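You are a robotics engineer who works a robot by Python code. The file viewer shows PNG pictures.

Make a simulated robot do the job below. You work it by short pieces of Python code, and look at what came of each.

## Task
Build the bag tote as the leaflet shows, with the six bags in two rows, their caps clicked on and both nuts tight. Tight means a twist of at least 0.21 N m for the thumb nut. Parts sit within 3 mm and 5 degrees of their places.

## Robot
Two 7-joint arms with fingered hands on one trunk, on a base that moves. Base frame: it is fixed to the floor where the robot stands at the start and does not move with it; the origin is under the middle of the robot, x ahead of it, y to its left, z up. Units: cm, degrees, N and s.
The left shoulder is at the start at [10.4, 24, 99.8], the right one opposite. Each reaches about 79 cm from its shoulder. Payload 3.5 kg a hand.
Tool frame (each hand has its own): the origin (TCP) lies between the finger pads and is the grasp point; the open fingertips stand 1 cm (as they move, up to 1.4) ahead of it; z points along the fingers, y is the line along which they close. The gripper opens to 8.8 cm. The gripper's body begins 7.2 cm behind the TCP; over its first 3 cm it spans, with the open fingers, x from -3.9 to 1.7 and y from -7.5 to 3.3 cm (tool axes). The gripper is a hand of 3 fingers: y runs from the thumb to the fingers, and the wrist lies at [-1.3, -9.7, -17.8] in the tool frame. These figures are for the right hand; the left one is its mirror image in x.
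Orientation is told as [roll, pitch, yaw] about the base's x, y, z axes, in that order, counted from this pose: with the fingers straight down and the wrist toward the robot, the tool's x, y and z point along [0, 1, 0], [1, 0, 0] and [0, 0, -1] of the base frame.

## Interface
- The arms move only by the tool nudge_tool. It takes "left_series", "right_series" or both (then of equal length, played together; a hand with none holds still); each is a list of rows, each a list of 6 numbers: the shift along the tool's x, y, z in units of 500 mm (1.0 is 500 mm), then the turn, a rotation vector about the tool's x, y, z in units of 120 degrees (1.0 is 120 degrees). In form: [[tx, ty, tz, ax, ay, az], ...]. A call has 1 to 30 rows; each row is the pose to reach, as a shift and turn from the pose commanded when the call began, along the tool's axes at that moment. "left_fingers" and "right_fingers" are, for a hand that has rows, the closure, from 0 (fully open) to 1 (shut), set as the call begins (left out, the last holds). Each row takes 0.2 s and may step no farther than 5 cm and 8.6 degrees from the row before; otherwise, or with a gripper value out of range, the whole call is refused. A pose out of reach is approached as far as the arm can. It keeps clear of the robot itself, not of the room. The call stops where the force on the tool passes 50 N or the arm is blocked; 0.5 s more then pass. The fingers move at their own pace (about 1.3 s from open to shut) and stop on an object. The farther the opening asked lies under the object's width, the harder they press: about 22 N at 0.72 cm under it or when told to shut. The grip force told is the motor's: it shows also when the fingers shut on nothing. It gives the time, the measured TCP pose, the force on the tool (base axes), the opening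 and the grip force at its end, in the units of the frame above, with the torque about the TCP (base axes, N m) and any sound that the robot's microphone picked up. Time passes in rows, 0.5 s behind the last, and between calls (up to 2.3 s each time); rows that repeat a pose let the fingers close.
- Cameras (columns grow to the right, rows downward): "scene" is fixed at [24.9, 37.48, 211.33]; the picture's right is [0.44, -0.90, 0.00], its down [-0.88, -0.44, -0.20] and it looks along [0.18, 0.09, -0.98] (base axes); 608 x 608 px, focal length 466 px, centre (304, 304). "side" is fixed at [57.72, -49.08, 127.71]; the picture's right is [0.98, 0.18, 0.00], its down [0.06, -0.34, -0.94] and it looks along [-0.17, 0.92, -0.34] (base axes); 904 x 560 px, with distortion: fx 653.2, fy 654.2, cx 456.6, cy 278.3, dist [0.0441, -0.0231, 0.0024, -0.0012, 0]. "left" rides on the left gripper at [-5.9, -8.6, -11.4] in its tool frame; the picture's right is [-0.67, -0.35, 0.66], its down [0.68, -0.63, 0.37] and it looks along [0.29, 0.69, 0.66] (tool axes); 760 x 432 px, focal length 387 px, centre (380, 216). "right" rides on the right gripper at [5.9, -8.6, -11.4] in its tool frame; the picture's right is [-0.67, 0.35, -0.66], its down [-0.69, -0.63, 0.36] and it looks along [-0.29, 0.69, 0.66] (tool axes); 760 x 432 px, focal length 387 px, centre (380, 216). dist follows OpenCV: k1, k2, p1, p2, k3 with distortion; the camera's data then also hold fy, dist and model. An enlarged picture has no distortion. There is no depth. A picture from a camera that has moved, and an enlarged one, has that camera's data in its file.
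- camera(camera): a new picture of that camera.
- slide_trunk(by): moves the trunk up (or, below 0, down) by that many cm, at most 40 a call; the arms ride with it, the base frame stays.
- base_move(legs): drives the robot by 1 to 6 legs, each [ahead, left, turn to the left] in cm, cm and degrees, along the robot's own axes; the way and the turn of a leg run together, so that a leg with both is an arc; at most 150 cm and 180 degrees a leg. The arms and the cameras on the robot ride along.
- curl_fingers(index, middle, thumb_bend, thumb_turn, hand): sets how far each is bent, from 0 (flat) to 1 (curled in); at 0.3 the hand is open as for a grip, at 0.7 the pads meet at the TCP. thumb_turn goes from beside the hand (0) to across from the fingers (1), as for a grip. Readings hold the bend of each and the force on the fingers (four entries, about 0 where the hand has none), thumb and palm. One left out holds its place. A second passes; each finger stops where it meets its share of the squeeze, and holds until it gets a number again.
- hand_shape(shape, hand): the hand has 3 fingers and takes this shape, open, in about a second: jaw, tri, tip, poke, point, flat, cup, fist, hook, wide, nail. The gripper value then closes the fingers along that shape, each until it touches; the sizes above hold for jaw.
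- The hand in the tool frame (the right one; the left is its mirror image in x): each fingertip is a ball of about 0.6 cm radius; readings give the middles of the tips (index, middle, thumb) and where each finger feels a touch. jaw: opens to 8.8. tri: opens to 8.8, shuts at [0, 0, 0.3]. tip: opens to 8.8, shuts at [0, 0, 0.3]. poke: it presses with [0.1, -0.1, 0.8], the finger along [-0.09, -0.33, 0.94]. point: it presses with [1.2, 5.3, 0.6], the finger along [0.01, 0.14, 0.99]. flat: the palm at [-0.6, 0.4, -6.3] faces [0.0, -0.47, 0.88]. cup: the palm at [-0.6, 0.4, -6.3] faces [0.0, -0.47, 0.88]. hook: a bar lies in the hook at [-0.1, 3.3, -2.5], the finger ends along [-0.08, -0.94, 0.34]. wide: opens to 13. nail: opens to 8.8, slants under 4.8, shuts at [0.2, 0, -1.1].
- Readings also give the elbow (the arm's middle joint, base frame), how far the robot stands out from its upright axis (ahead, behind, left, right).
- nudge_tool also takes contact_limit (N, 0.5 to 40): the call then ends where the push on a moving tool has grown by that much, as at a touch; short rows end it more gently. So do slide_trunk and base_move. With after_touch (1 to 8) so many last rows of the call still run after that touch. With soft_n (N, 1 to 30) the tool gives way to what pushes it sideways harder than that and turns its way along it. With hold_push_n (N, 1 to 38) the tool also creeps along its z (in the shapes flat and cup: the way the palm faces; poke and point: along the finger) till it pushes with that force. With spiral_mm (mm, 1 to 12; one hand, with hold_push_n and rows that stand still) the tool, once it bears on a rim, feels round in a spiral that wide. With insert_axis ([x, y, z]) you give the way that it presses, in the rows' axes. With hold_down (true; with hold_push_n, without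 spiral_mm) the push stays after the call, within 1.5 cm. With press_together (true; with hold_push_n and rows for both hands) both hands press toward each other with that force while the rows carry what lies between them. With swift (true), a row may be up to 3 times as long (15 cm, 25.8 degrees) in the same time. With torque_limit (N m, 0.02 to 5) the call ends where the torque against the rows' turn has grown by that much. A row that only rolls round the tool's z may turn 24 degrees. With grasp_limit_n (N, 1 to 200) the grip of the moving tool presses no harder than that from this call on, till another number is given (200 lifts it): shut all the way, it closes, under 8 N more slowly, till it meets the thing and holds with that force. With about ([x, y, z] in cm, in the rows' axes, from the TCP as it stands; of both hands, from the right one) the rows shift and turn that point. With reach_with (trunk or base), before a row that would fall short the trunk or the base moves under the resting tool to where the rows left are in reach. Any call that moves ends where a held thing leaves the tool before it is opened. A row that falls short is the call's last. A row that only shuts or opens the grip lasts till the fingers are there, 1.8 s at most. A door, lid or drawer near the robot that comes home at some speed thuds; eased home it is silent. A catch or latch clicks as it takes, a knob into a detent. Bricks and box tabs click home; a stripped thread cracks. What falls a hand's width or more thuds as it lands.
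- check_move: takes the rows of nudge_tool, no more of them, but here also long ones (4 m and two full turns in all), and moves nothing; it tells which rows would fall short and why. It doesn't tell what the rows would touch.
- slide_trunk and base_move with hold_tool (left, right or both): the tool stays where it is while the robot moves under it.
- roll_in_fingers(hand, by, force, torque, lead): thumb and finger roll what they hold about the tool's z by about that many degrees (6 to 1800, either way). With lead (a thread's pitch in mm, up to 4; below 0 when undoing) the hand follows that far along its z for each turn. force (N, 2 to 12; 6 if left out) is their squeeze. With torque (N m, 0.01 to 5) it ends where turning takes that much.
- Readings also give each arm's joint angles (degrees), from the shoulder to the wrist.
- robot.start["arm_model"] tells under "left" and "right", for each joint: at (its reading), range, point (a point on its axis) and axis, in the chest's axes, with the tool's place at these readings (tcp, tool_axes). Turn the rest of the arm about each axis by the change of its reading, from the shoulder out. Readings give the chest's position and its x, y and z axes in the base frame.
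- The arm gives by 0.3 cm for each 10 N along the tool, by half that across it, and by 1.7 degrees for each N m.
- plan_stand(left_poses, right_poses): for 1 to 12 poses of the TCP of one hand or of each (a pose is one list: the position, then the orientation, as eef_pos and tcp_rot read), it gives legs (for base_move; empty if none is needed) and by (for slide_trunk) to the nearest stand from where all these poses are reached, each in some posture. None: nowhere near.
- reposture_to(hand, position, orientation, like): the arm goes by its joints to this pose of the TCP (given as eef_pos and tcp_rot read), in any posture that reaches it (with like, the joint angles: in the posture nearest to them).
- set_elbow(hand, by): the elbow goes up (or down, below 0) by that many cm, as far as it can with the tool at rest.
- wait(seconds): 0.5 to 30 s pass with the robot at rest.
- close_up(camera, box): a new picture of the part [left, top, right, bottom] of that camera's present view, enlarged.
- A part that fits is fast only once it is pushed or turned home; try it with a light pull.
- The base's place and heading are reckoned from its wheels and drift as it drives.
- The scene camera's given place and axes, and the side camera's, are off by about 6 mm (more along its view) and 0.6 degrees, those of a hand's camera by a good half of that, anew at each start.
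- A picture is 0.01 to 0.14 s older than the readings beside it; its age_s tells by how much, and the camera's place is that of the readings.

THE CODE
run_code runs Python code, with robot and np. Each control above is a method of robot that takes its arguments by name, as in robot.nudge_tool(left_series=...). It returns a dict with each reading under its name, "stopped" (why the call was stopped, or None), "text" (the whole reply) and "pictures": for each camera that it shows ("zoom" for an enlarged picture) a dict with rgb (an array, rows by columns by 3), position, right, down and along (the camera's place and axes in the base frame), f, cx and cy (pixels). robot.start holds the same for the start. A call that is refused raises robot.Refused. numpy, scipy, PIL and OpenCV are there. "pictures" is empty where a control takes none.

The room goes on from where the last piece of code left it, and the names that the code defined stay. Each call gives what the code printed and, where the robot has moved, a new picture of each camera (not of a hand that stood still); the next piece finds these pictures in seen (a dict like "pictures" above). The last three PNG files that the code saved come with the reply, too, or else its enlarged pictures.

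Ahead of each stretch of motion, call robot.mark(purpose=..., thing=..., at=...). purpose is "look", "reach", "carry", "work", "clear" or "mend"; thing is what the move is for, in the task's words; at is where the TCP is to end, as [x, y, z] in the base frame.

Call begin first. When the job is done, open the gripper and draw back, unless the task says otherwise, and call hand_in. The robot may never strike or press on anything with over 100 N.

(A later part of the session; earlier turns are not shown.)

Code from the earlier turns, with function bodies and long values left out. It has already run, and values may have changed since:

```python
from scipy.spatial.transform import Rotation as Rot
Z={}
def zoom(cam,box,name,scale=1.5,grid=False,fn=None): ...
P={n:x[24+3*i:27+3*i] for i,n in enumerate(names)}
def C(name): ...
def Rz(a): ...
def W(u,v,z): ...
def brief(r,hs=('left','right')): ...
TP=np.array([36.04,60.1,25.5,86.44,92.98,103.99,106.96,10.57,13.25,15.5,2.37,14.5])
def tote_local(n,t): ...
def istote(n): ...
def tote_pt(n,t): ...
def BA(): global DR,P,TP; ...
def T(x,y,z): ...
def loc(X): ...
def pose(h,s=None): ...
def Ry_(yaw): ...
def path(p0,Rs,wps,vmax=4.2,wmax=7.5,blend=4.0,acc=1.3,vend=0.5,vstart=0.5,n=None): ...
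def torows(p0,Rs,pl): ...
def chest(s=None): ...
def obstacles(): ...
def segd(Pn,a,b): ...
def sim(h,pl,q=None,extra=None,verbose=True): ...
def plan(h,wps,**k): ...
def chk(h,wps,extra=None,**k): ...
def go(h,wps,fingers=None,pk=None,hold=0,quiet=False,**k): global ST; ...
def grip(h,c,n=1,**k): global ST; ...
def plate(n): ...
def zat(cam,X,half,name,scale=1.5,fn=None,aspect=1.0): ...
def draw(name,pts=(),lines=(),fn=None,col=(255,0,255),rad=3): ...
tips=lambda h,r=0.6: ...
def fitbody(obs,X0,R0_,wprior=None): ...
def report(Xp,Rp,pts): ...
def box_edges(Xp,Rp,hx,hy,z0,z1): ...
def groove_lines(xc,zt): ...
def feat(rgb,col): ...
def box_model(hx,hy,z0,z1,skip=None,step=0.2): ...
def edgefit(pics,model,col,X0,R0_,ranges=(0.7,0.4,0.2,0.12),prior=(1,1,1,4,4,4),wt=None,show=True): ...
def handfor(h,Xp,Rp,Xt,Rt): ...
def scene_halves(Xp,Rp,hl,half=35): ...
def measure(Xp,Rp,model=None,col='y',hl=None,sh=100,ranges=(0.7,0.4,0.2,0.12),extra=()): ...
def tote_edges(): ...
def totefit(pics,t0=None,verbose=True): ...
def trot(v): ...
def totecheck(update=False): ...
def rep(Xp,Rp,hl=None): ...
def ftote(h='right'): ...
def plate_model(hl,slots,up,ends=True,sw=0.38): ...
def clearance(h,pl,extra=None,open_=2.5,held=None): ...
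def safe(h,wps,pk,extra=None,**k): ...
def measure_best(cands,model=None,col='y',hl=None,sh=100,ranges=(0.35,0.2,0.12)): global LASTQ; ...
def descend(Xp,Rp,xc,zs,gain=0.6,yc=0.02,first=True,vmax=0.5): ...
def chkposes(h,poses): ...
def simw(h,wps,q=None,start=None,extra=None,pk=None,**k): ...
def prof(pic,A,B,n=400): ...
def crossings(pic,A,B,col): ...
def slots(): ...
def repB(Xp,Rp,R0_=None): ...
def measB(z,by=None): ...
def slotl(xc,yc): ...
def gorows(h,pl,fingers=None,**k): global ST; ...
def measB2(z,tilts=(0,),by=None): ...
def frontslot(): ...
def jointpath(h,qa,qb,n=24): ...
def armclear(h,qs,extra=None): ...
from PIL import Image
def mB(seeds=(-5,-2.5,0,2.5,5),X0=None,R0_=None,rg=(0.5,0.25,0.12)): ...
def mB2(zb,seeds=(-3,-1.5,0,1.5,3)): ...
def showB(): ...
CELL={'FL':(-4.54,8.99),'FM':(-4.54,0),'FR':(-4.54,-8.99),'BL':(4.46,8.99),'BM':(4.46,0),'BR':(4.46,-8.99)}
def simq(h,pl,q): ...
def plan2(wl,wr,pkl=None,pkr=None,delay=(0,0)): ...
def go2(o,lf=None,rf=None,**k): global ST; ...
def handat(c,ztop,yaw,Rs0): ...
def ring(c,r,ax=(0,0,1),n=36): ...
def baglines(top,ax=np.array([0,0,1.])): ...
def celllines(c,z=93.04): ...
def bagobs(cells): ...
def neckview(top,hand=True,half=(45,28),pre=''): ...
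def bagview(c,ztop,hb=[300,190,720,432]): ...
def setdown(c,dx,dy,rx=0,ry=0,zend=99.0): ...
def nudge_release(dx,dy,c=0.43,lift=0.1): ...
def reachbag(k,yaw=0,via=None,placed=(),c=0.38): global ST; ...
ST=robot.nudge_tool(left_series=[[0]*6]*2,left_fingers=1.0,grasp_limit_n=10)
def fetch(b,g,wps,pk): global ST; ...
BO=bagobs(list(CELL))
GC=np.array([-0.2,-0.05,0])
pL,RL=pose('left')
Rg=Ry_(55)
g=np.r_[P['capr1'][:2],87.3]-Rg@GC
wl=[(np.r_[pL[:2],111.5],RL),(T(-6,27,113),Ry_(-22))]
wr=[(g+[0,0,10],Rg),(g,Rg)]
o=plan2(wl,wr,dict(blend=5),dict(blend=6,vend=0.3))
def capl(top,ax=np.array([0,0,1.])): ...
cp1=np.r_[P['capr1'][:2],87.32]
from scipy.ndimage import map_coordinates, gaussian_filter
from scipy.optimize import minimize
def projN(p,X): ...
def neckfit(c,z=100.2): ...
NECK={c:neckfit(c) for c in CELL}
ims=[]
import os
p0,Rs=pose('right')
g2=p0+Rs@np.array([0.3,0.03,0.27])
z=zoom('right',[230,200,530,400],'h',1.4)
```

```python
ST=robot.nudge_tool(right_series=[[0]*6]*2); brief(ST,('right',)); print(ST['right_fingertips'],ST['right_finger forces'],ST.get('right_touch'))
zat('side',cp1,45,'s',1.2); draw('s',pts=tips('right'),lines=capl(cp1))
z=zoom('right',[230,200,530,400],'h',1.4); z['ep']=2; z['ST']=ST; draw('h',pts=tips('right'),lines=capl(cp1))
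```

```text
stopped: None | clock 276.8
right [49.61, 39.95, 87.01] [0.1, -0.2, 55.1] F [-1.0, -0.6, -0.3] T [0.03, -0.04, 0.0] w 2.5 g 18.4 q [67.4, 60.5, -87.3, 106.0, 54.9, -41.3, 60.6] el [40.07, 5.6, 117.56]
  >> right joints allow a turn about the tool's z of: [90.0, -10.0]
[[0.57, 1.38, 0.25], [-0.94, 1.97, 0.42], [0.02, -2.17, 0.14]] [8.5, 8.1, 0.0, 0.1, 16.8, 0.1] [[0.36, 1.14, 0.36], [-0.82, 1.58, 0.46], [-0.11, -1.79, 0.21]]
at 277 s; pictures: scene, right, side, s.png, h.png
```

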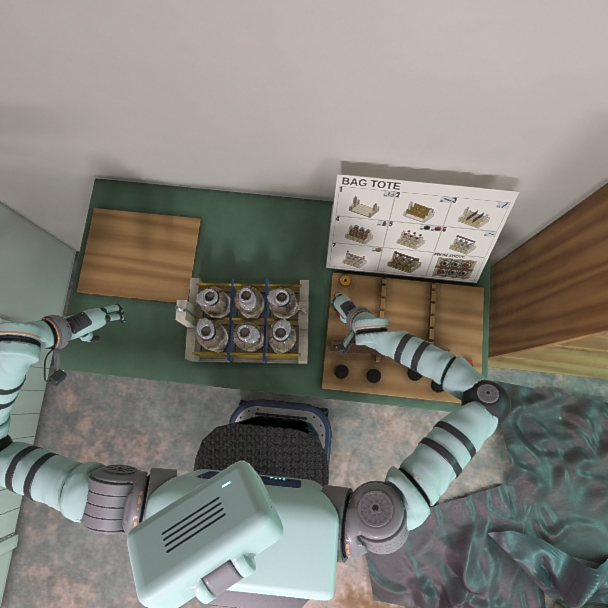

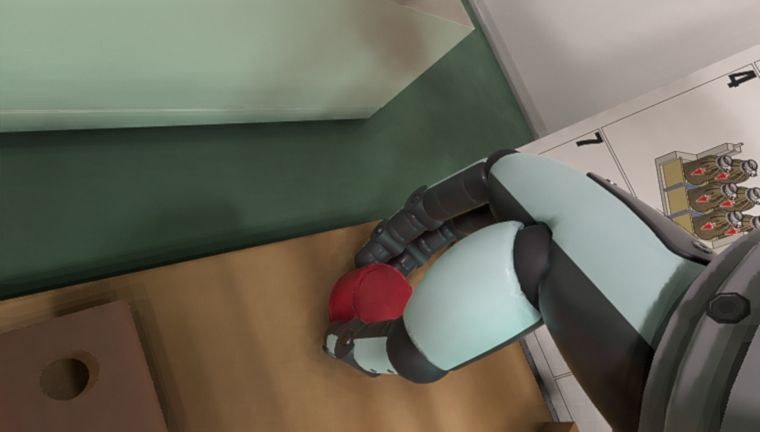

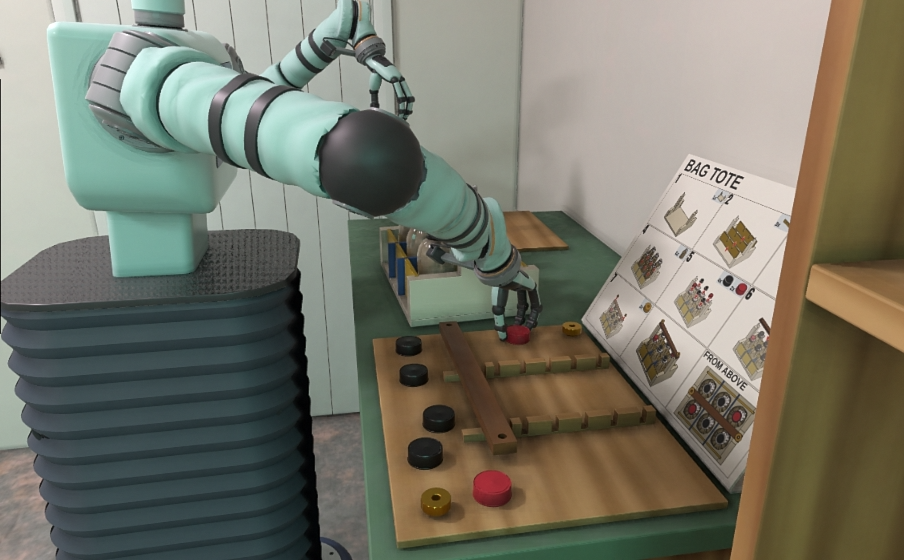

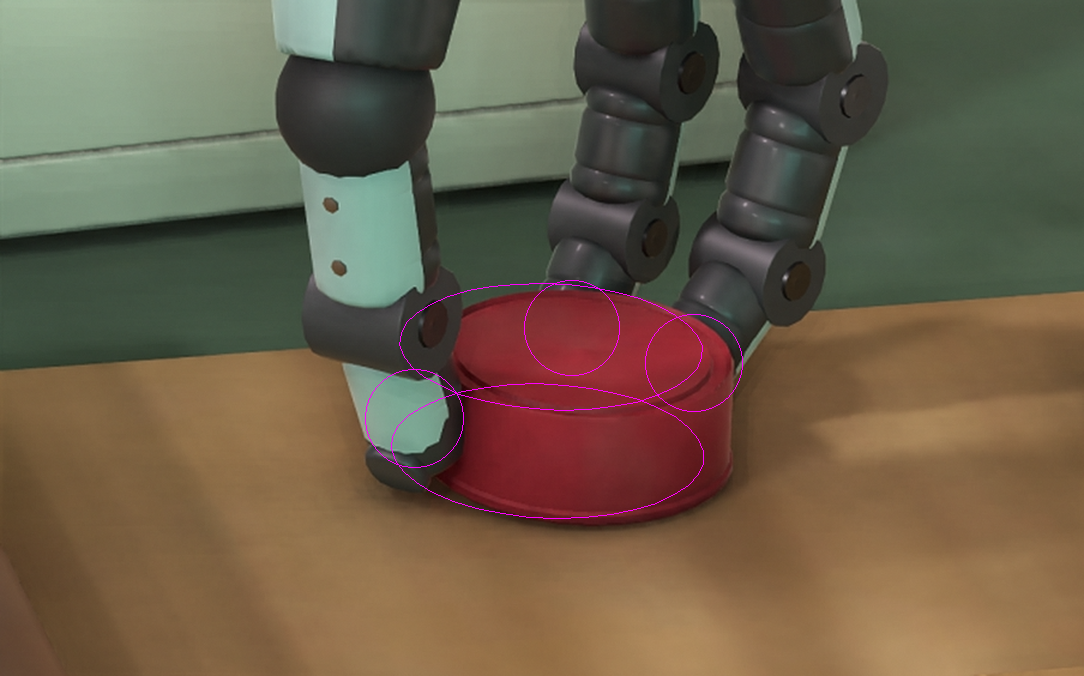

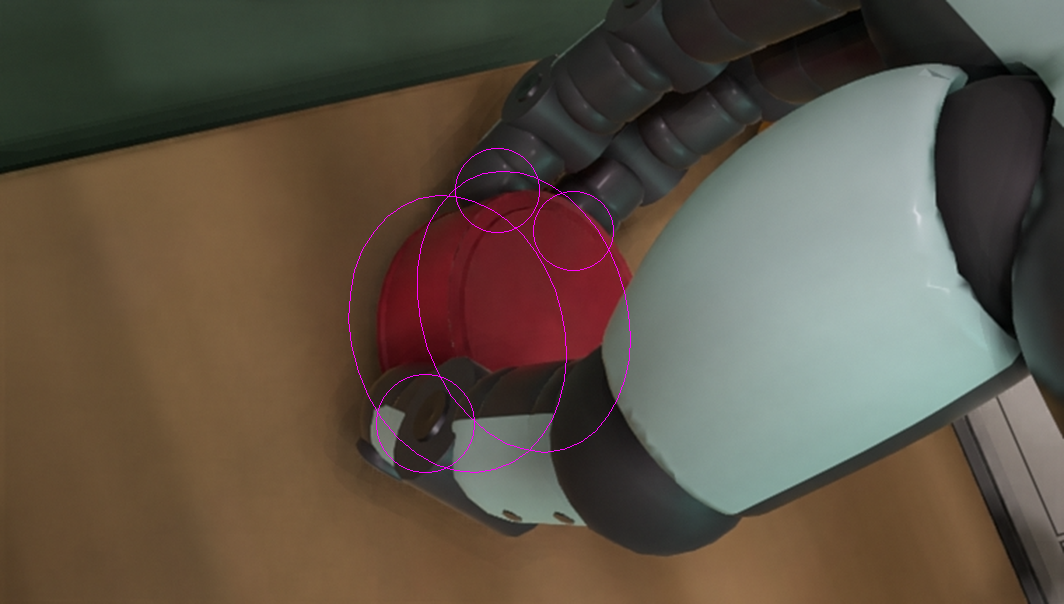

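```python
from scipy.spatial import ConvexHull
from scipy.optimize import least_squares
def capfeat(rgb,col):
    a=rgb.astype(float)+1
    if col=='r': return np.clip((a[...,0]/np.maximum(a[...,1],a[...,2])-1.55)/0.9,0,1)
    g=a.mean(2); return np.clip((75-g)/40,0,1)
TT=np.linspace(0,2*np.pi,90,endpoint=False); UU=np.c_[np.cos(TT),np.sin(TT),0*TT]
CAPM=np.vstack([UU*1.84+[0,0,-0.02],UU*1.93+[0,0,-1.32],UU*1.92+[0,0,-1.40]])
def tiltR(t): return Rot.from_rotvec(np.radians([t[0],t[1],0])).as_matrix()
def outline(p,Xw,step=5):
    uvp=np.stack(projN(p,Xw),1); h=ConvexHull(uvp).vertices; out=[]
    for i,j in zip(h,np.roll(h,-1)):
        e=uvp[j]-uvp[i]; L=np.linalg.norm(e); n=np.array([e[1],-e[0]])/L
        for t in (np.arange(max(1,int(L/step)))+0.5)/max(1,int(L/step)): out.append((i,j,t,n))
    return out
def cylfit(names,X0,col,t0=(0,0),M=None,ranges=(0.35,0.2,0.1,0.07),tprior=2.0,show=True,ft=None):
    M=CAPM if M is None else M; ft=ft or capfeat
    pics=[C(n) for n in names]; Fs=[gaussian_filter(ft(p['rgb'],col),1.0) for p in pics]
    xx=np.r_[X0,t0].astype(float); x00=xx.copy()
    for rg in ranges:
        obs=[]; cnt=[]
        for k,(p,F) in enumerate(zip(pics,Fs)):
            Xw=xx[:3]+M@tiltR(xx[3:]).T; sc=p['f']/((xx[:3]-p['position'])@p['along']); n0=len(obs)
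            for i,j,t,n in outline(p,Xw):
                m=M[i]*(1-t)+M[j]*t; u=np.array(projN(p,xx[:3]+tiltR(xx[3:])@m))
                s=np.linspace(-rg-.06,rg+.06,41)*sc; q=u+s[:,None]*n
                if q.min()<1 or q[:,0].max()>F.shape[1]-2 or q[:,1].max()>F.shape[0]-2: continue
                f=map_coordinates(F,[q[:,1],q[:,0]],order=1); a,b_=f[:4].mean(),f[-4:].mean()
                if a-b_<0.45: continue
                th=(a+b_)/2; idx=np.where((f[:-1]>=th)&(f[1:]<th))[0]
                if len(idx)!=1: continue
                ii=idx[0]; ss=s[ii]+(s[1]-s[0])*(f[ii]-th)/(f[ii]-f[ii+1]); obs.append((k,m,u+ss*n,n,sc))
            cnt.append(len(obs)-n0)
        K=np.array([o_[0] for o_ in obs]); Mm=np.array([o_[1] for o_ in obs]); Uo=np.array([o_[2] for o_ in obs]); Nn=np.array([o_[3] for o_ in obs]); Sc=np.array([o_[4] for o_ in obs])
        def res(v):
            Xw=v[:3]+Mm@tiltR(v[3:]).T; r=np.zeros(len(K))
            for k,p in enumerate(pics):
                s=K==k
                if s.any(): r[s]=((np.stack(projN(p,Xw[s]),1)-Uo[s])*Nn[s]).sum(1)/Sc[s]
            return np.r_[r/0.03,(v[:3]-x00[:3])/0.5,(v[3:]-x00[3:])/tprior]
        r=least_squares(res,xx,loss='cauchy'); xx=r.x
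    rr=np.abs(r.fun[:len(K)])*0.03
    if show: print('cyl',[(n,c,round(float(np.median(rr[K==k])),3) if c else None) for k,(n,c) in enumerate(zip(names,cnt))],'top',loc(xx[:3]),'tilt tote',(np.r_[xx[3:],0]@Rz(TP[2]))[:2])
    return xx[:3],xx[3:]
def hz(h,X,half,name,scale=1.0): return zat(h,X,half,name,scale,fn=False)
def capmeas(X0,col,cams=('side','right'),t0=(0,0),**k):
    H={'side':38,'right':110,'left':50,'scene':25}
    for c in cams: hz(c,X0+[0,0,-0.7],H[c],'k'+c)
    X,t=cylfit(['k'+c for c in cams],X0,col,t0,**k); p0,Rs=pose('right'); ax=tiltR(t)@[0,0,1]
    print('in tool',Rs.T@(X-p0),'axis',Rs.T@ax); return X,t
def montage(names,lines,fn='m.png',h=520,pts=()):
    ims=[]
    for n in names:
        draw(n,lines=lines,pts=pts,fn='tmp'); im=Image.open('tmp.png').copy(); ims.append(np.array(im.resize((int(im.width*h/im.height),h),Image.LANCZOS)))
    os.remove('tmp.png'); Image.fromarray(np.hstack(ims)).save(fn)
Xc,tc=capmeas(cp1+[0.4,-0.2,0],'r')
montage(['kside','kright'],capl(Xc,tiltR(tc)@[0,0,1]))
```

```text
cyl [('kside', 108, 0.007), ('kright', 69, 0.007)] top [  3.56 -25.05  87.35] tilt tote [1.03 0.72]
in tool [-0.8  -0.08 -0.34] axis [-0.02  0.01 -1.  ]
at 277 s; pictures: m.png
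```

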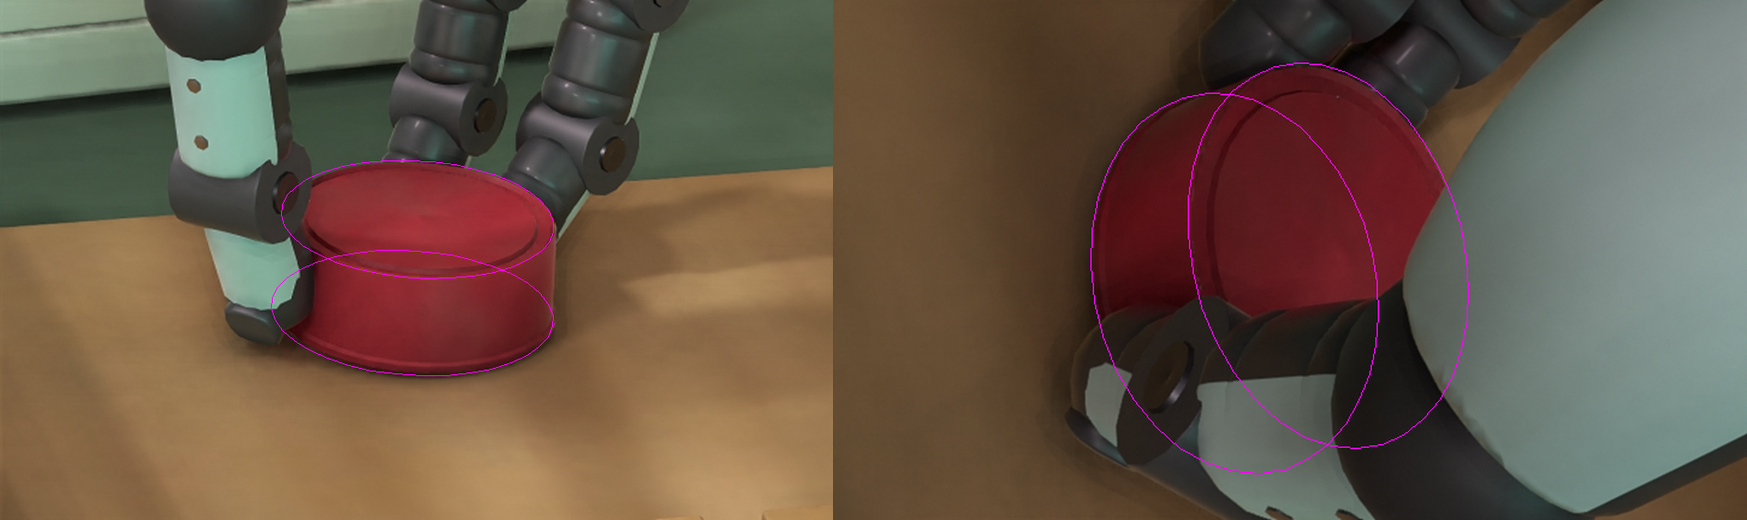

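```python
p0,Rs=pose('right'); g2=p0+Rs@np.array([-0.55,-0.03,0.0])
robot.mark(purpose='mend',thing='red cap',at=[float(v) for v in g2])
gorows('right',[(p0,Rs),(p0,Rs),((p0+g2)/2,Rs),(g2,Rs)],fingers=0.48); brief(ST,('right',)); print(ST['right_fingertips'])
Xc,tc=capmeas(Xc,'r')
montage(['kside','kright'],capl(Xc,tiltR(tc)@[0,0,1]))
```

```text
stopped: None | clock 279.0
right [50.06, 39.66, 87.02] [0.1, -0.2, 55.1] F [0.3, 0.4, 0.5] T [-0.01, 0.01, 0.01] w 4.61 g 0.1 q [67.6, 61.0, -87.6, 105.4, 55.6, -40.3, 59.3] el [39.95, 5.49, 117.64]
  >> right joints allow a turn about the tool's z of: [90.0, -10.0]
[[0.47, 2.96, 0.35], [-0.86, 2.93, 0.26], [-0.03, -2.97, 0.28]]
cyl [('kside', 101, 0.037), ('kright', 101, 0.011)] top [  3.43 -25.1   87.32] tilt tote [0.01 0.39]
in tool [-0.25 -0.24 -0.3 ] axis [-0.    0.01 -1.  ]
at 279 s; pictures: scene, right, side, m.png
```

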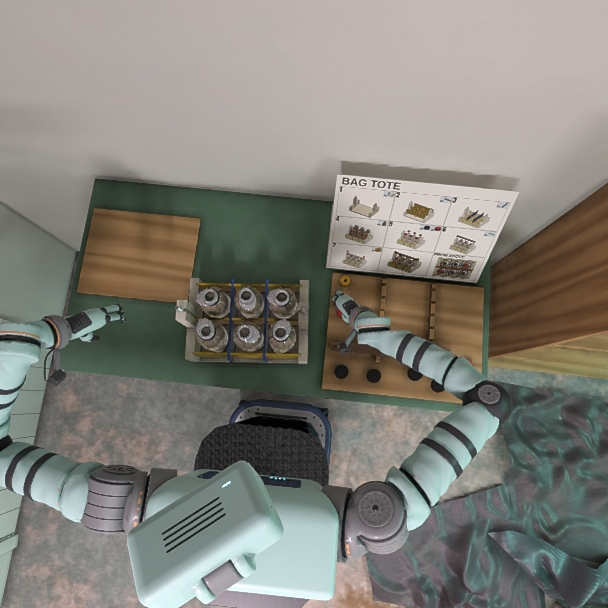

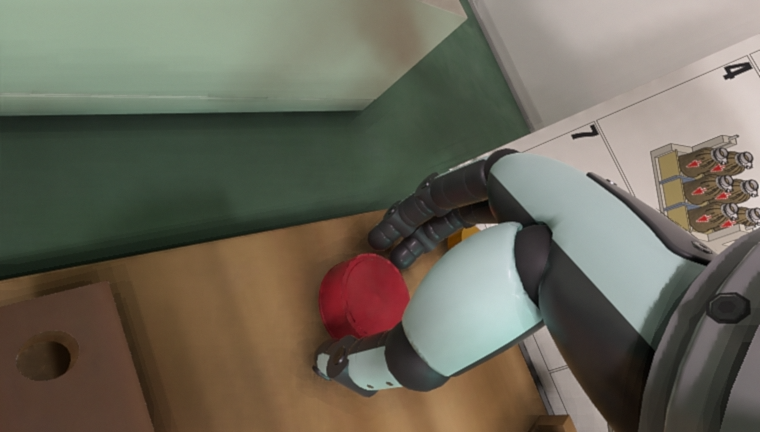

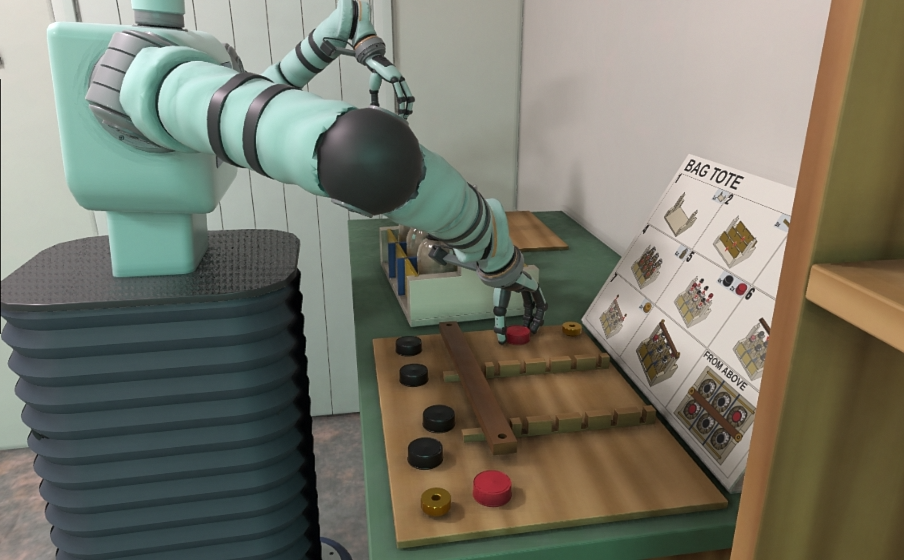

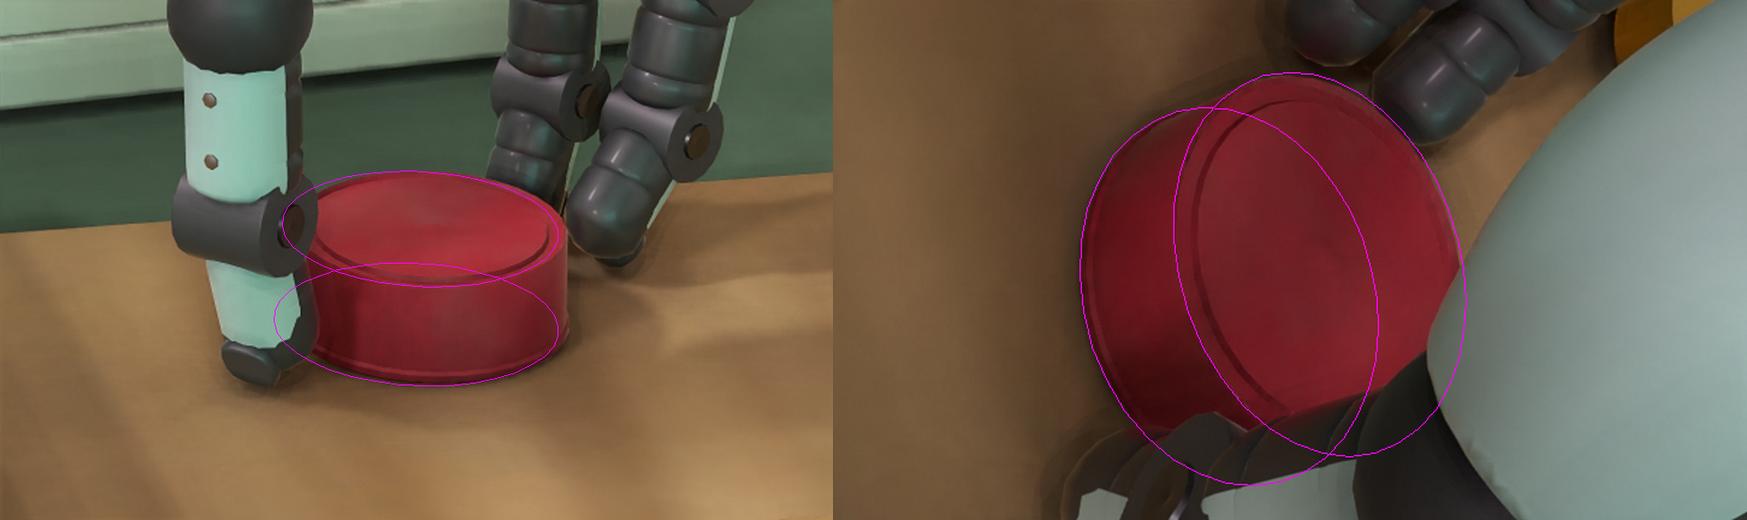

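```python
robot.mark(purpose='reach',thing='red cap',at=[float(v) for v in pose('right')[0]])
grip('right',0.63)
grip('right',1.0)
Xc,tc=capmeas(Xc,'r')
montage(['kside','kright'],capl(Xc,tiltR(tc)@[0,0,1]))
```

```text
stopped: None | clock 280.3
right [50.04, 39.7, 87.03] [0.1, -0.2, 55.1] F [-1.0, 0.4, 0.3] T [0.01, -0.01, -0.05] w 3.13 g 2.1 q [67.6, 60.9, -87.5, 105.4, 55.6, -40.3, 59.4] el [39.95, 5.49, 117.64]
  >> right joints allow a turn about the tool's z of: [90.0, -10.0]
tips [[0.56, 2.06, 0.36], [-0.93, 2.2, 0.28], [-0.04, -2.24, 0.15]] ff [1.9, 1.4, 0.0, 0.0, 3.1, 0.1]
stopped: None | clock 281.2
right [50.04, 39.7, 87.04] [0.1, -0.2, 55.1] F [0.5, 0.2, 0.7] T [0.01, 0.0, 0.02] w 2.49 g 22.0 q [67.6, 60.9, -87.5, 105.4, 55.6, -40.3, 59.4] el [39.95, 5.49, 117.64]
  >> right joints allow a turn about the tool's z of: [90.0, -10.0]
tips [[0.62, 1.93, 0.28], [-0.93, 2.2, 0.28], [0.05, -1.94, 0.17]] ff [11.2, 8.3, 0.0, 0.0, 20.0, 0.0]
cyl [('kside', 105, 0.017), ('kright', 80, 0.02)] top [  3.81 -25.06  87.33] tilt tote [-0.34  2.45]
in tool [-0.44  0.1  -0.29] axis [-0.01  0.04 -1.  ]
at 281 s; pictures: scene, right, side, m.png
```

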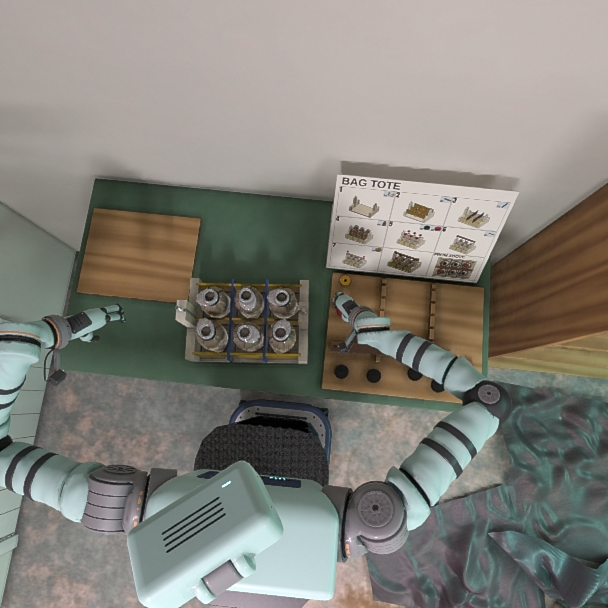

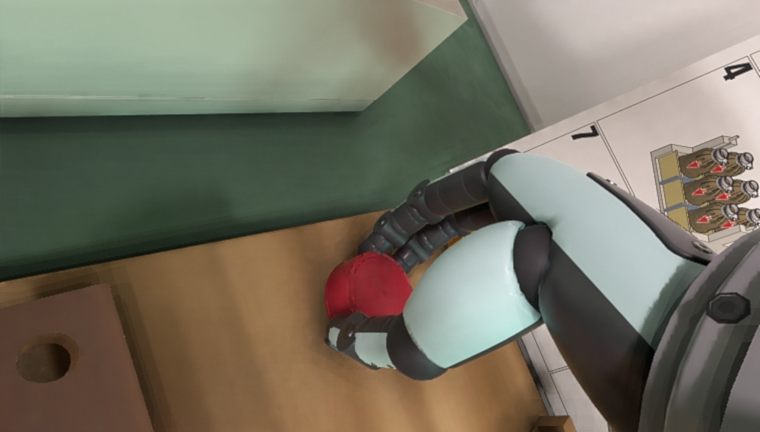

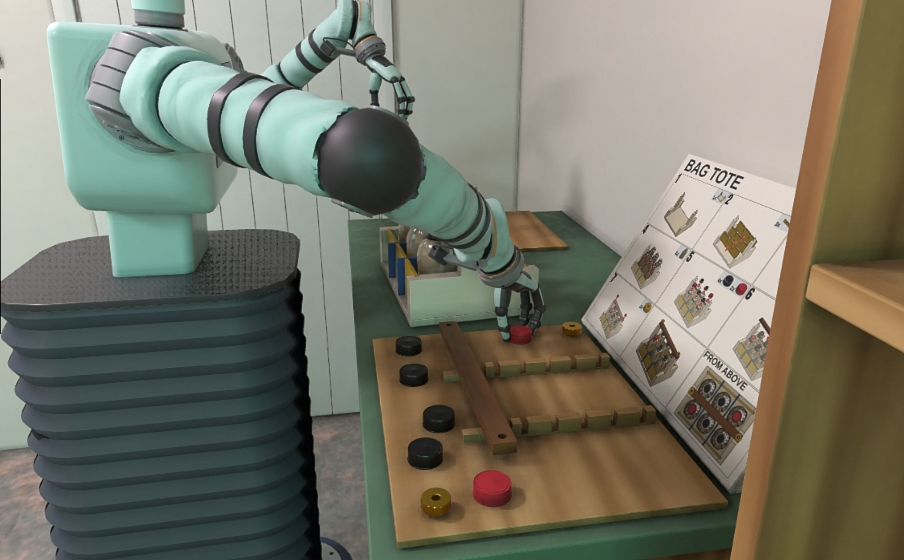

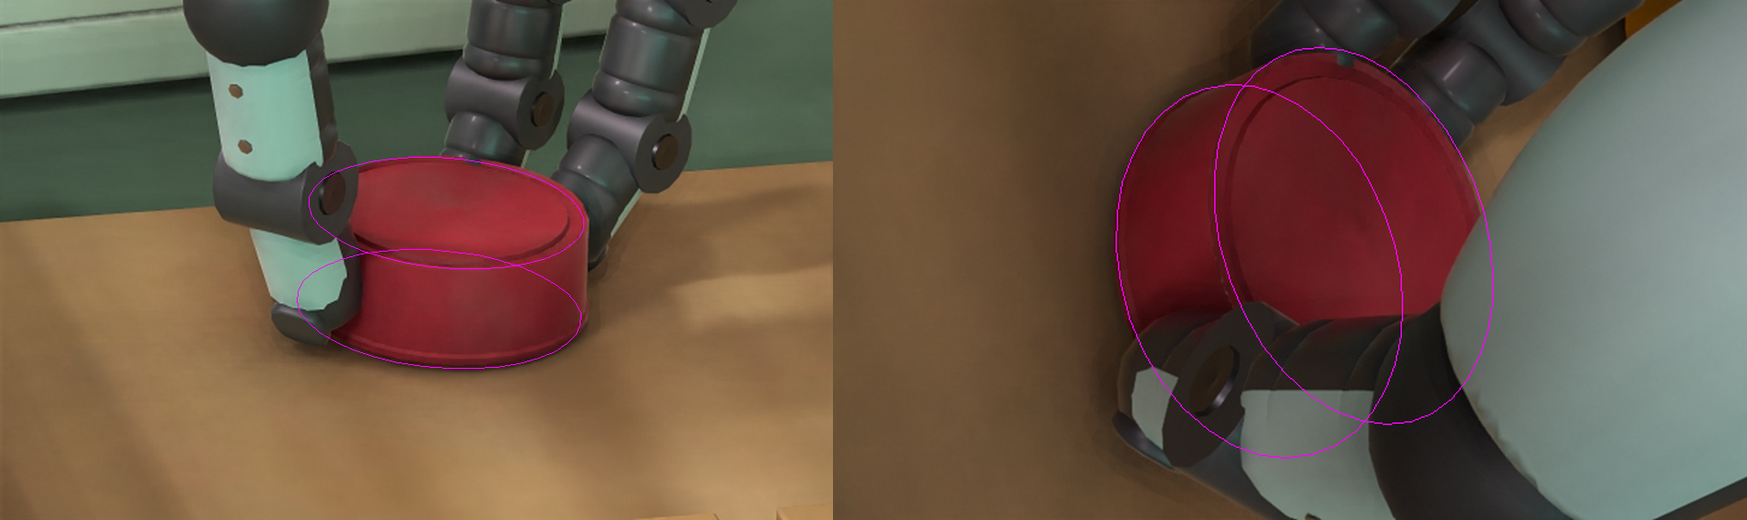

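```python
from scipy.ndimage import label, binary_fill_holes
def backz(p,u,v,z):
    d=p['along']+np.outer((u-p['cx'])/p['f'],p['right'])+np.outer((v-p['cy'])/p['f'],p['down']); return p['position']+d*((z-p['position'][2])/d[:,2])[:,None]
def holepts(c,new=True,z=100.2):
    X0=T(*CELL[c],z)
    if new: zat('scene',X0,16,'n'+c,1.0,fn=False)
    p=C('n'+c); G=gaussian_filter(p['rgb'].astype(float).mean(2),1.0); u0,v0=projN(p,X0-[0,0,0.9]); sc=p['f']/((X0-p['position'])@p['along'])
    pts=[]
    for a in np.linspace(0,2*np.pi,90,endpoint=False):
        s=np.linspace(0.6,1.9,131)*sc; f=map_coordinates(G,[v0+s*np.sin(a),u0+s*np.cos(a)],order=1); d=np.gradient(f)
        i=np.argmax(np.where(f<120,d,-9)); 
        if d[i]>3: pts.append((u0+s[i]*np.cos(a),v0+s[i]*np.sin(a)))
    return p,np.array(pts),X0
HP={c:holepts(c,new=False) for c in CELL}
def hres(p,pts,X,r1,r2,dz):
    a=np.linalg.norm(backz(p,*pts.T,X[2])[:,:2]-X[:2],axis=1)-r1; b_=np.linalg.norm(backz(p,*pts.T,X[2]-dz)[:,:2]-X[:2],axis=1)-r2
    return np.maximum(a,b_)
def allres(v):
    return np.concatenate([hres(HP[c][0],HP[c][1],HP[c][2]+[v[3+2*i],v[4+2*i],0],*v[:3]) for i,c in enumerate(CELL)])/0.02
r=least_squares(allres,np.r_[1.35,1.35,1.8,np.zeros(12)],loss='cauchy'); HPAR=r.x[:3]; print(HPAR,np.median(np.abs(r.fun))*0.02)
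NECK={c:HP[c][2]+[r.x[3+2*i],r.x[4+2*i],0] for i,c in enumerate(CELL)}
for c in CELL: print(c,loc(NECK[c])[:2]-CELL[c])
ims=[]
for c in ['BL','BM','BR','FL','FM','FR']:
    draw('n'+c,lines=ring(NECK[c],1.65),fn='tmp'); ims.append(np.array(Image.open('tmp.png').resize((420,420))))
os.remove('tmp.png')
Image.fromarray(np.vstack([np.hstack(ims[:3]),np.hstack(ims[3:])])).save('necks.png')
```

```text
[1.37 1.36 1.27] 0.003397534741383934
FL [0.22 0.22]
FM [ 0.08 -0.16]
FR [0.18 0.15]
BL [-0.08 -0.18]
BM [ 0.28 -0.13]
BR [0.03 0.09]
at 281 s; pictures: necks.png
```

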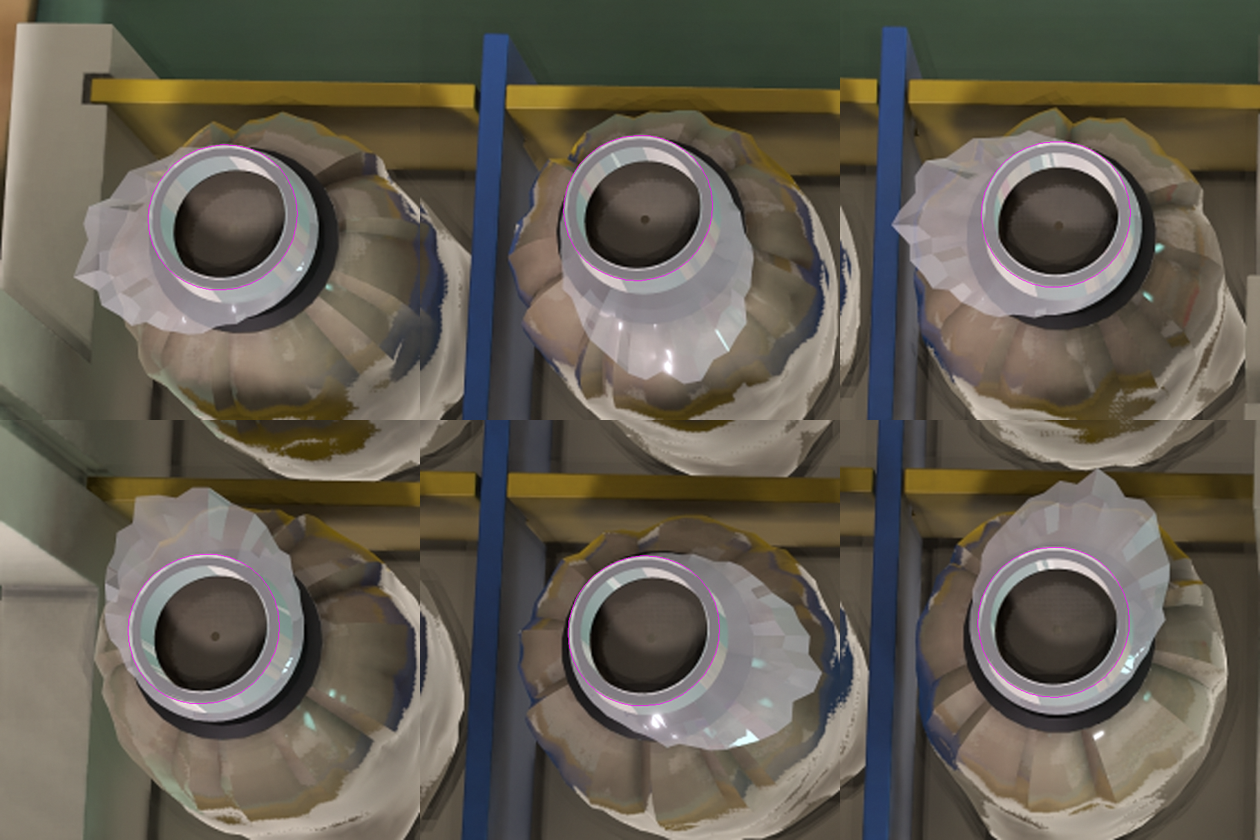

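```python
p0,Rs=pose('right'); RELc=Rs.T@(Xc-p0); print(RELc)
RELc=np.array([-0.42,0.08,-0.3])
Rn=Rz(-22)@Rs; pt=NECK['BR']+[0,0,1.42+1.2]-Rn@RELc
wps=[(T(6,-23.5,97),Rs),(T(10.5,-15,104),Rz(-12)@Rs),(T(7.5,-8.5,104.2),Rn),(pt,Rn)]
pk=dict(blend=[5,4,2.5],vmax=3.6,vend=0.3)
HC={'cap':((-0.4,0,0),(-0.4,0,0.5),2.0)}
def walls():
    return {'wall':np.array([T(a,b_,93) for a in np.linspace(-10.5,10.5,22) for b_ in (-15.5,-13.3)])}
safe('right',wps,pk,extra={**BO,**walls()},held=HC,open_=3.3)
pl,rows=plan('right',wps,**pk); print(np.array([loc(p) for p,R in pl]).round(1).tolist()); print(robot.check_move(right_series=rows)['text'].split('\n')[0])
Image.new('RGB',(4,4)).save('x.png')
```

```text
[-0.44  0.1  -0.29]
13 rows
sim q [ 94.  39. -84. 107.  80. -85. 110.] margin 37 err 0.0 elbow uv [ 47.   4. 126.] {('cam', 'postR'): np.float64(3.6)}
hand clearance {('th', 'postR'): 3.3, ('th', 'bagBR'): 1.2, ('fi', 'bagBR'): 0.6, ('cap', 'postR'): 2.8, ('cap', 'bagBR'): 0.3}
[[3.8, -24.6, 88.0], [4.3, -24.3, 90.1], [5.1, -23.9, 93.2], [6.0, -23.0, 96.1], [7.1, -21.4, 98.5], [8.3, -19.1, 100.6], [9.5, -16.7, 102.5], [9.7, -14.1, 103.7], [8.7, -11.2, 104.1], [7.4, -9.2, 104.0], [6.0, -8.6, 103.4], [4.9, -8.5, 102.8], [4.4, -8.5, 102.5]]
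every row is in reach
at 281 s; pictures: scene, side
```

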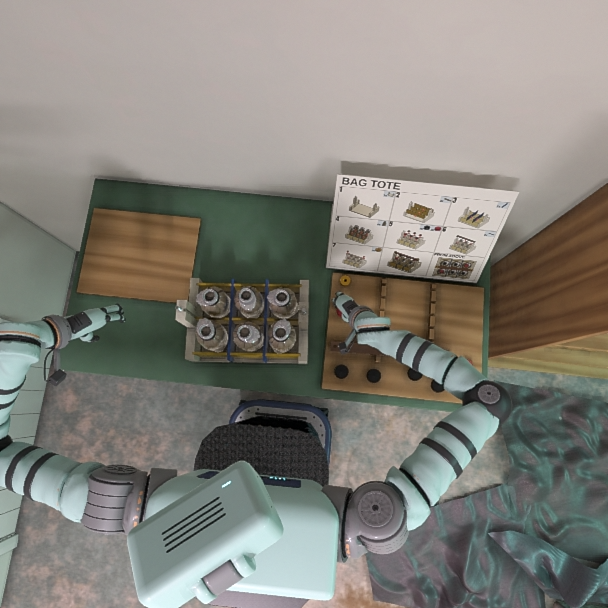

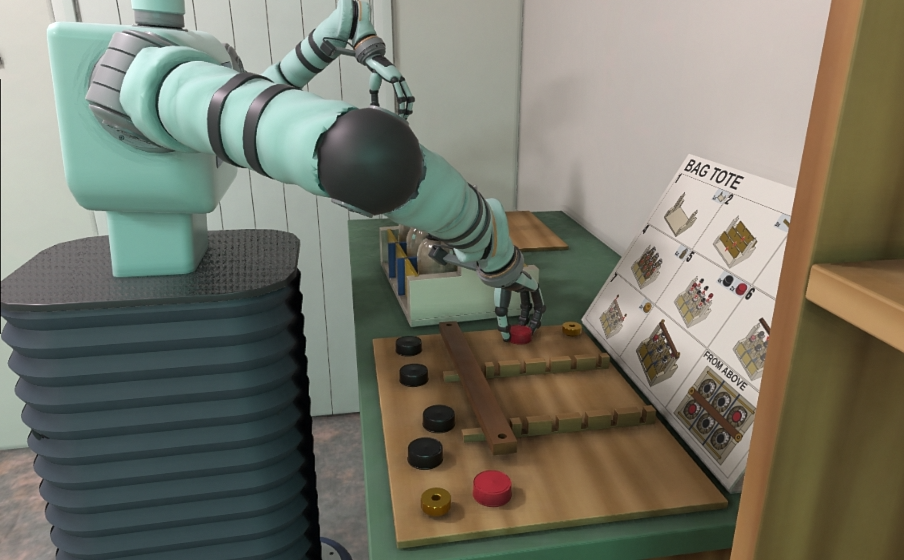

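```python
robot.mark(purpose='carry',thing='red cap',at=[float(v) for v in pt])
go('right',wps,pk=pk); print(ST['right_fingertips'],ST['right_finger forces'])
def neckl(X): return ring(X,1.65)+ring(X-[0,0,2.5],2.1)
p0,Rs=pose('right'); Xc=p0+Rs@RELc
L=capl(Xc)+neckl(NECK['BR'])
hz('side',Xc-[0,0,2],40,'kside'); hz('right',Xc-[0,0,2],130,'kright'); hz('left',Xc-[0,0,2],50,'kleft'); hz('scene',Xc-[0,0,2],25,'kscene')
montage(['kside','kright'],L,'m.png'); montage(['kleft','kscene'],L,'m2.png')
```

```text
stopped: None | clock 284.7
right [43.63, 54.7, 102.73] [-0.1, 0.2, 33.4] F [-0.3, 0.2, -0.2] T [-0.02, -0.01, -0.02] w 2.45 g 22.5 q [100.9, 40.1, -91.5, 108.3, 80.4, -78.6, 111.2] el [41.59, 21.34, 128.98]
  >> right joints allow a turn about the tool's z of: [80.0, -150.0]
[[0.72, 1.83, 0.29], [-0.9, 2.18, 0.4], [0.03, -1.89, 0.2]] [11.3, 9.0, 0.0, 0.1, 19.8, 0.1]
at 285 s; pictures: scene, right, side, m.png, m2.png
```

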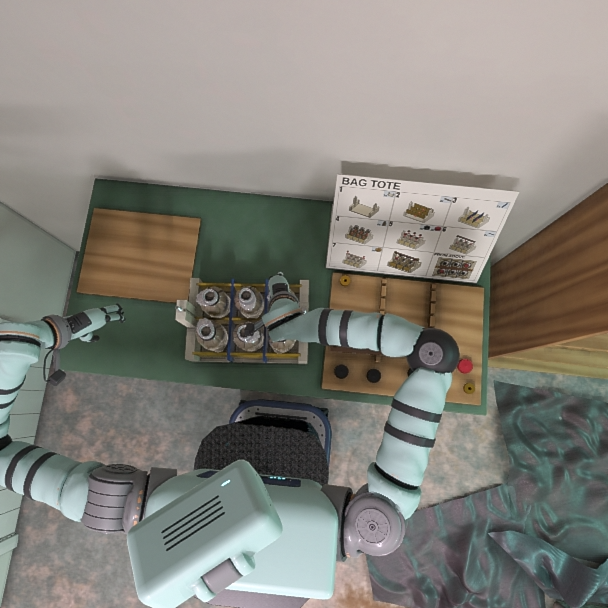

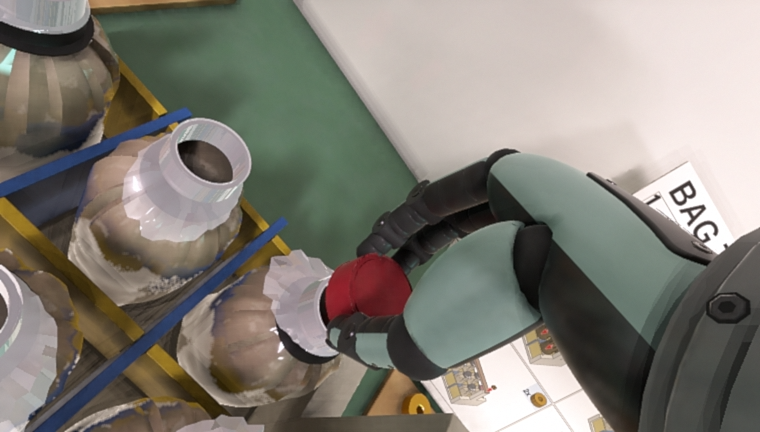

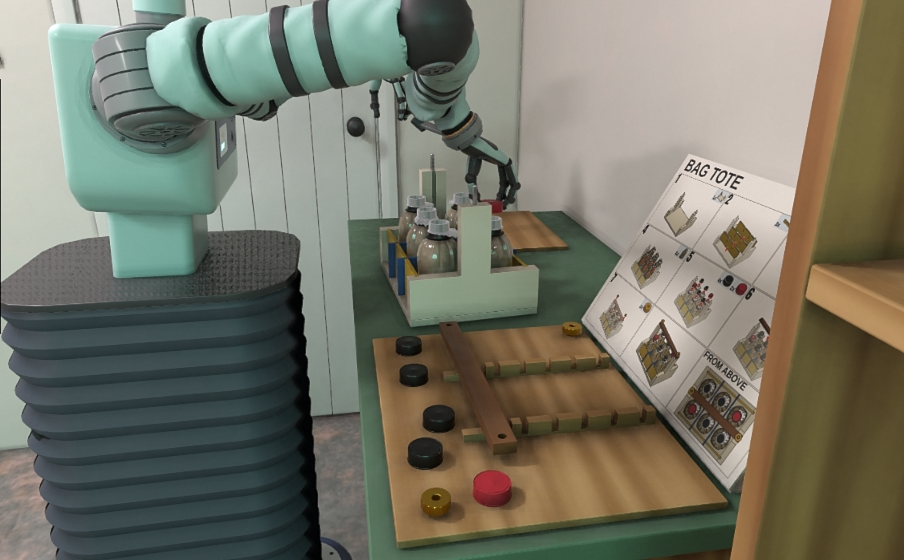

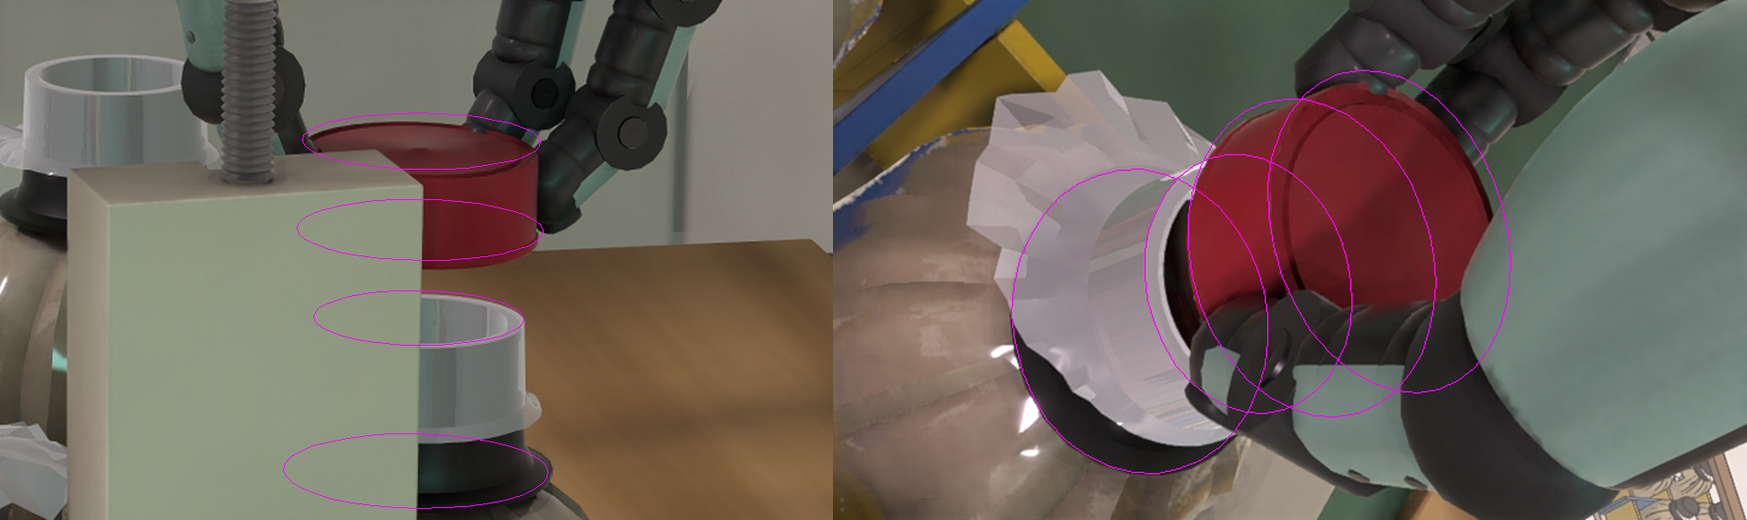

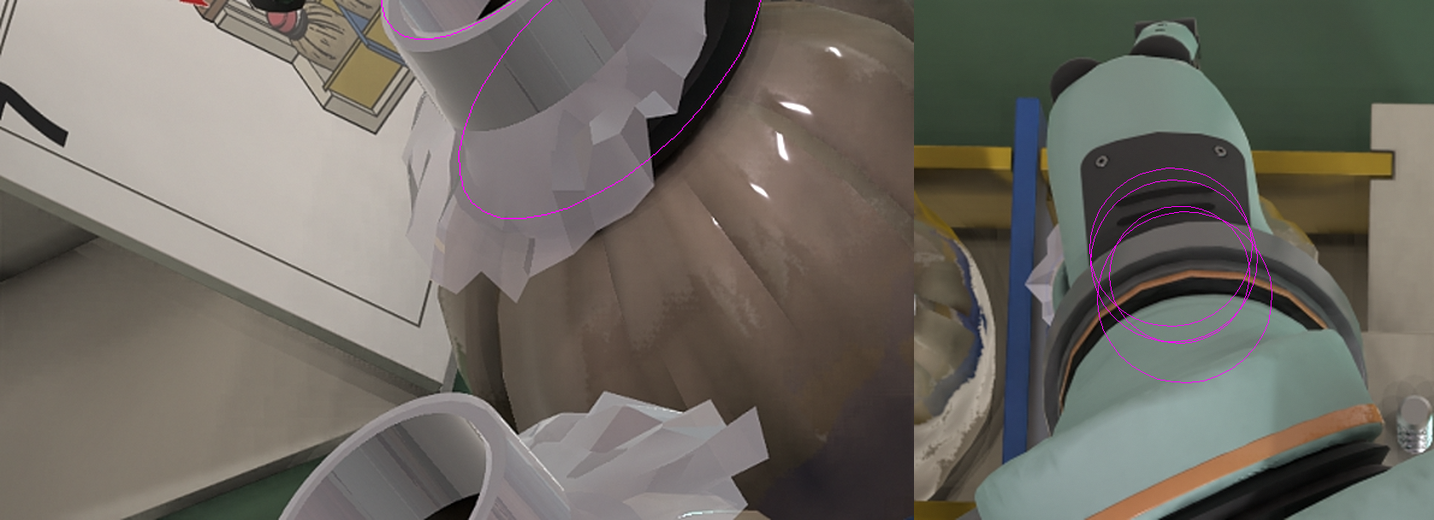

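```python
def holefit(cam,X0,name='hh',half=70,show=True):
    """3D place of a neck's top from its dark hole, as seen by one camera"""
    hz(cam,X0,half,name); p=C(name); G=gaussian_filter(p['rgb'].astype(float).mean(2),1.0); sc=p['f']/((X0-p['position'])@p['along'])
    X=X0.copy()
    for rg in (0.3,0.12):
        obs=[]
        for which,(rr,dz) in enumerate(((HPAR[0],0),(HPAR[1],HPAR[2]))):
            for a in np.linspace(0,2*np.pi,120,endpoint=False):
                e=np.array([np.cos(a),np.sin(a),0]); m=rr*e-[0,0,dz]; u=np.array(projN(p,X+m)); 
                o2=backz(p,u[:1],u[1:],X[2]-(HPAR[2]-dz))[0]
                if np.linalg.norm(o2[:2]-X[:2])>1.25: continue
                tg=np.array(projN(p,X+m+0.01*np.array([-e[1],e[0],0])))-u; n=np.array([tg[1],-tg[0]]); n/=np.linalg.norm(n)
                if n@(np.array(projN(p,X+m+0.01*e))-u)<0: n=-n
                s=np.linspace(-rg,rg,41)*sc; q=u+s[:,None]*n
                if q.min()<1 or q[:,0].max()>G.shape[1]-2 or q[:,1].max()>G.shape[0]-2: continue
                f=map_coordinates(G,[q[:,1],q[:,0]],order=1); d=np.gradient(f); i=np.argmax(np.where(f<140,d,-9))
                if f[-3:].mean()-f[:3].mean()>45 and 1<i<39: obs.append((m,u+s[i]*n,n))
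        Mm,Uo,Nn=[np.array(a) for a in zip(*obs)]
        r=least_squares(lambda v:np.r_[((np.stack(projN(p,v+Mm),1)-Uo)*Nn).sum(1)/sc/0.015,(v-X0)/0.1],X,loss='cauchy'); X=r.x
    if show: print('hole',len(obs),round(float(np.median(np.abs(r.fun)))*0.015,3),'seen minus known',(X-X0)@Rz(TP[2]))
    return X-X0
for zz in (100.2,100.15):
    d=holefit('right',np.r_[NECK['BM'][:2],zz])
def shiftcam(name,d): Z[name]=dict(Z[name]); Z[name]['position']=np.array(Z[name]['position'])-d
X1,t1=cylfit(['kright'],Xc,'r'); X2,t2=cylfit(['kside'],Xc,'r'); X3,t3=cylfit(['kside','kright'],Xc,'r')
print('neck',loc(NECK['BR']))
montage(['kside','kright'],capl(X3,tiltR(t3)@[0,0,1])+neckl(NECK['BR']),'m.png')
draw('hh',lines=neckl(NECK['BM']))
```

```text
hole 84 0.003 seen minus known [ 0.07  0.02 -0.13]
hole 84 0.002 seen minus known [ 0.07  0.02 -0.08]
cyl [('kright', 56, 0.013)] top [  4.5   -8.94 102.84] tilt tote [-1.36  0.87]
cyl [('kside', 53, 0.008)] top [  4.39  -8.91 102.92] tilt tote [1.42 1.  ]
cyl [('kside', 54, 0.01), ('kright', 57, 0.014)] top [  4.39  -8.94 102.93] tilt tote [1.41 1.15]
neck [  4.49  -8.9  100.2 ]
at 285 s; pictures: m.png, hh.png
```

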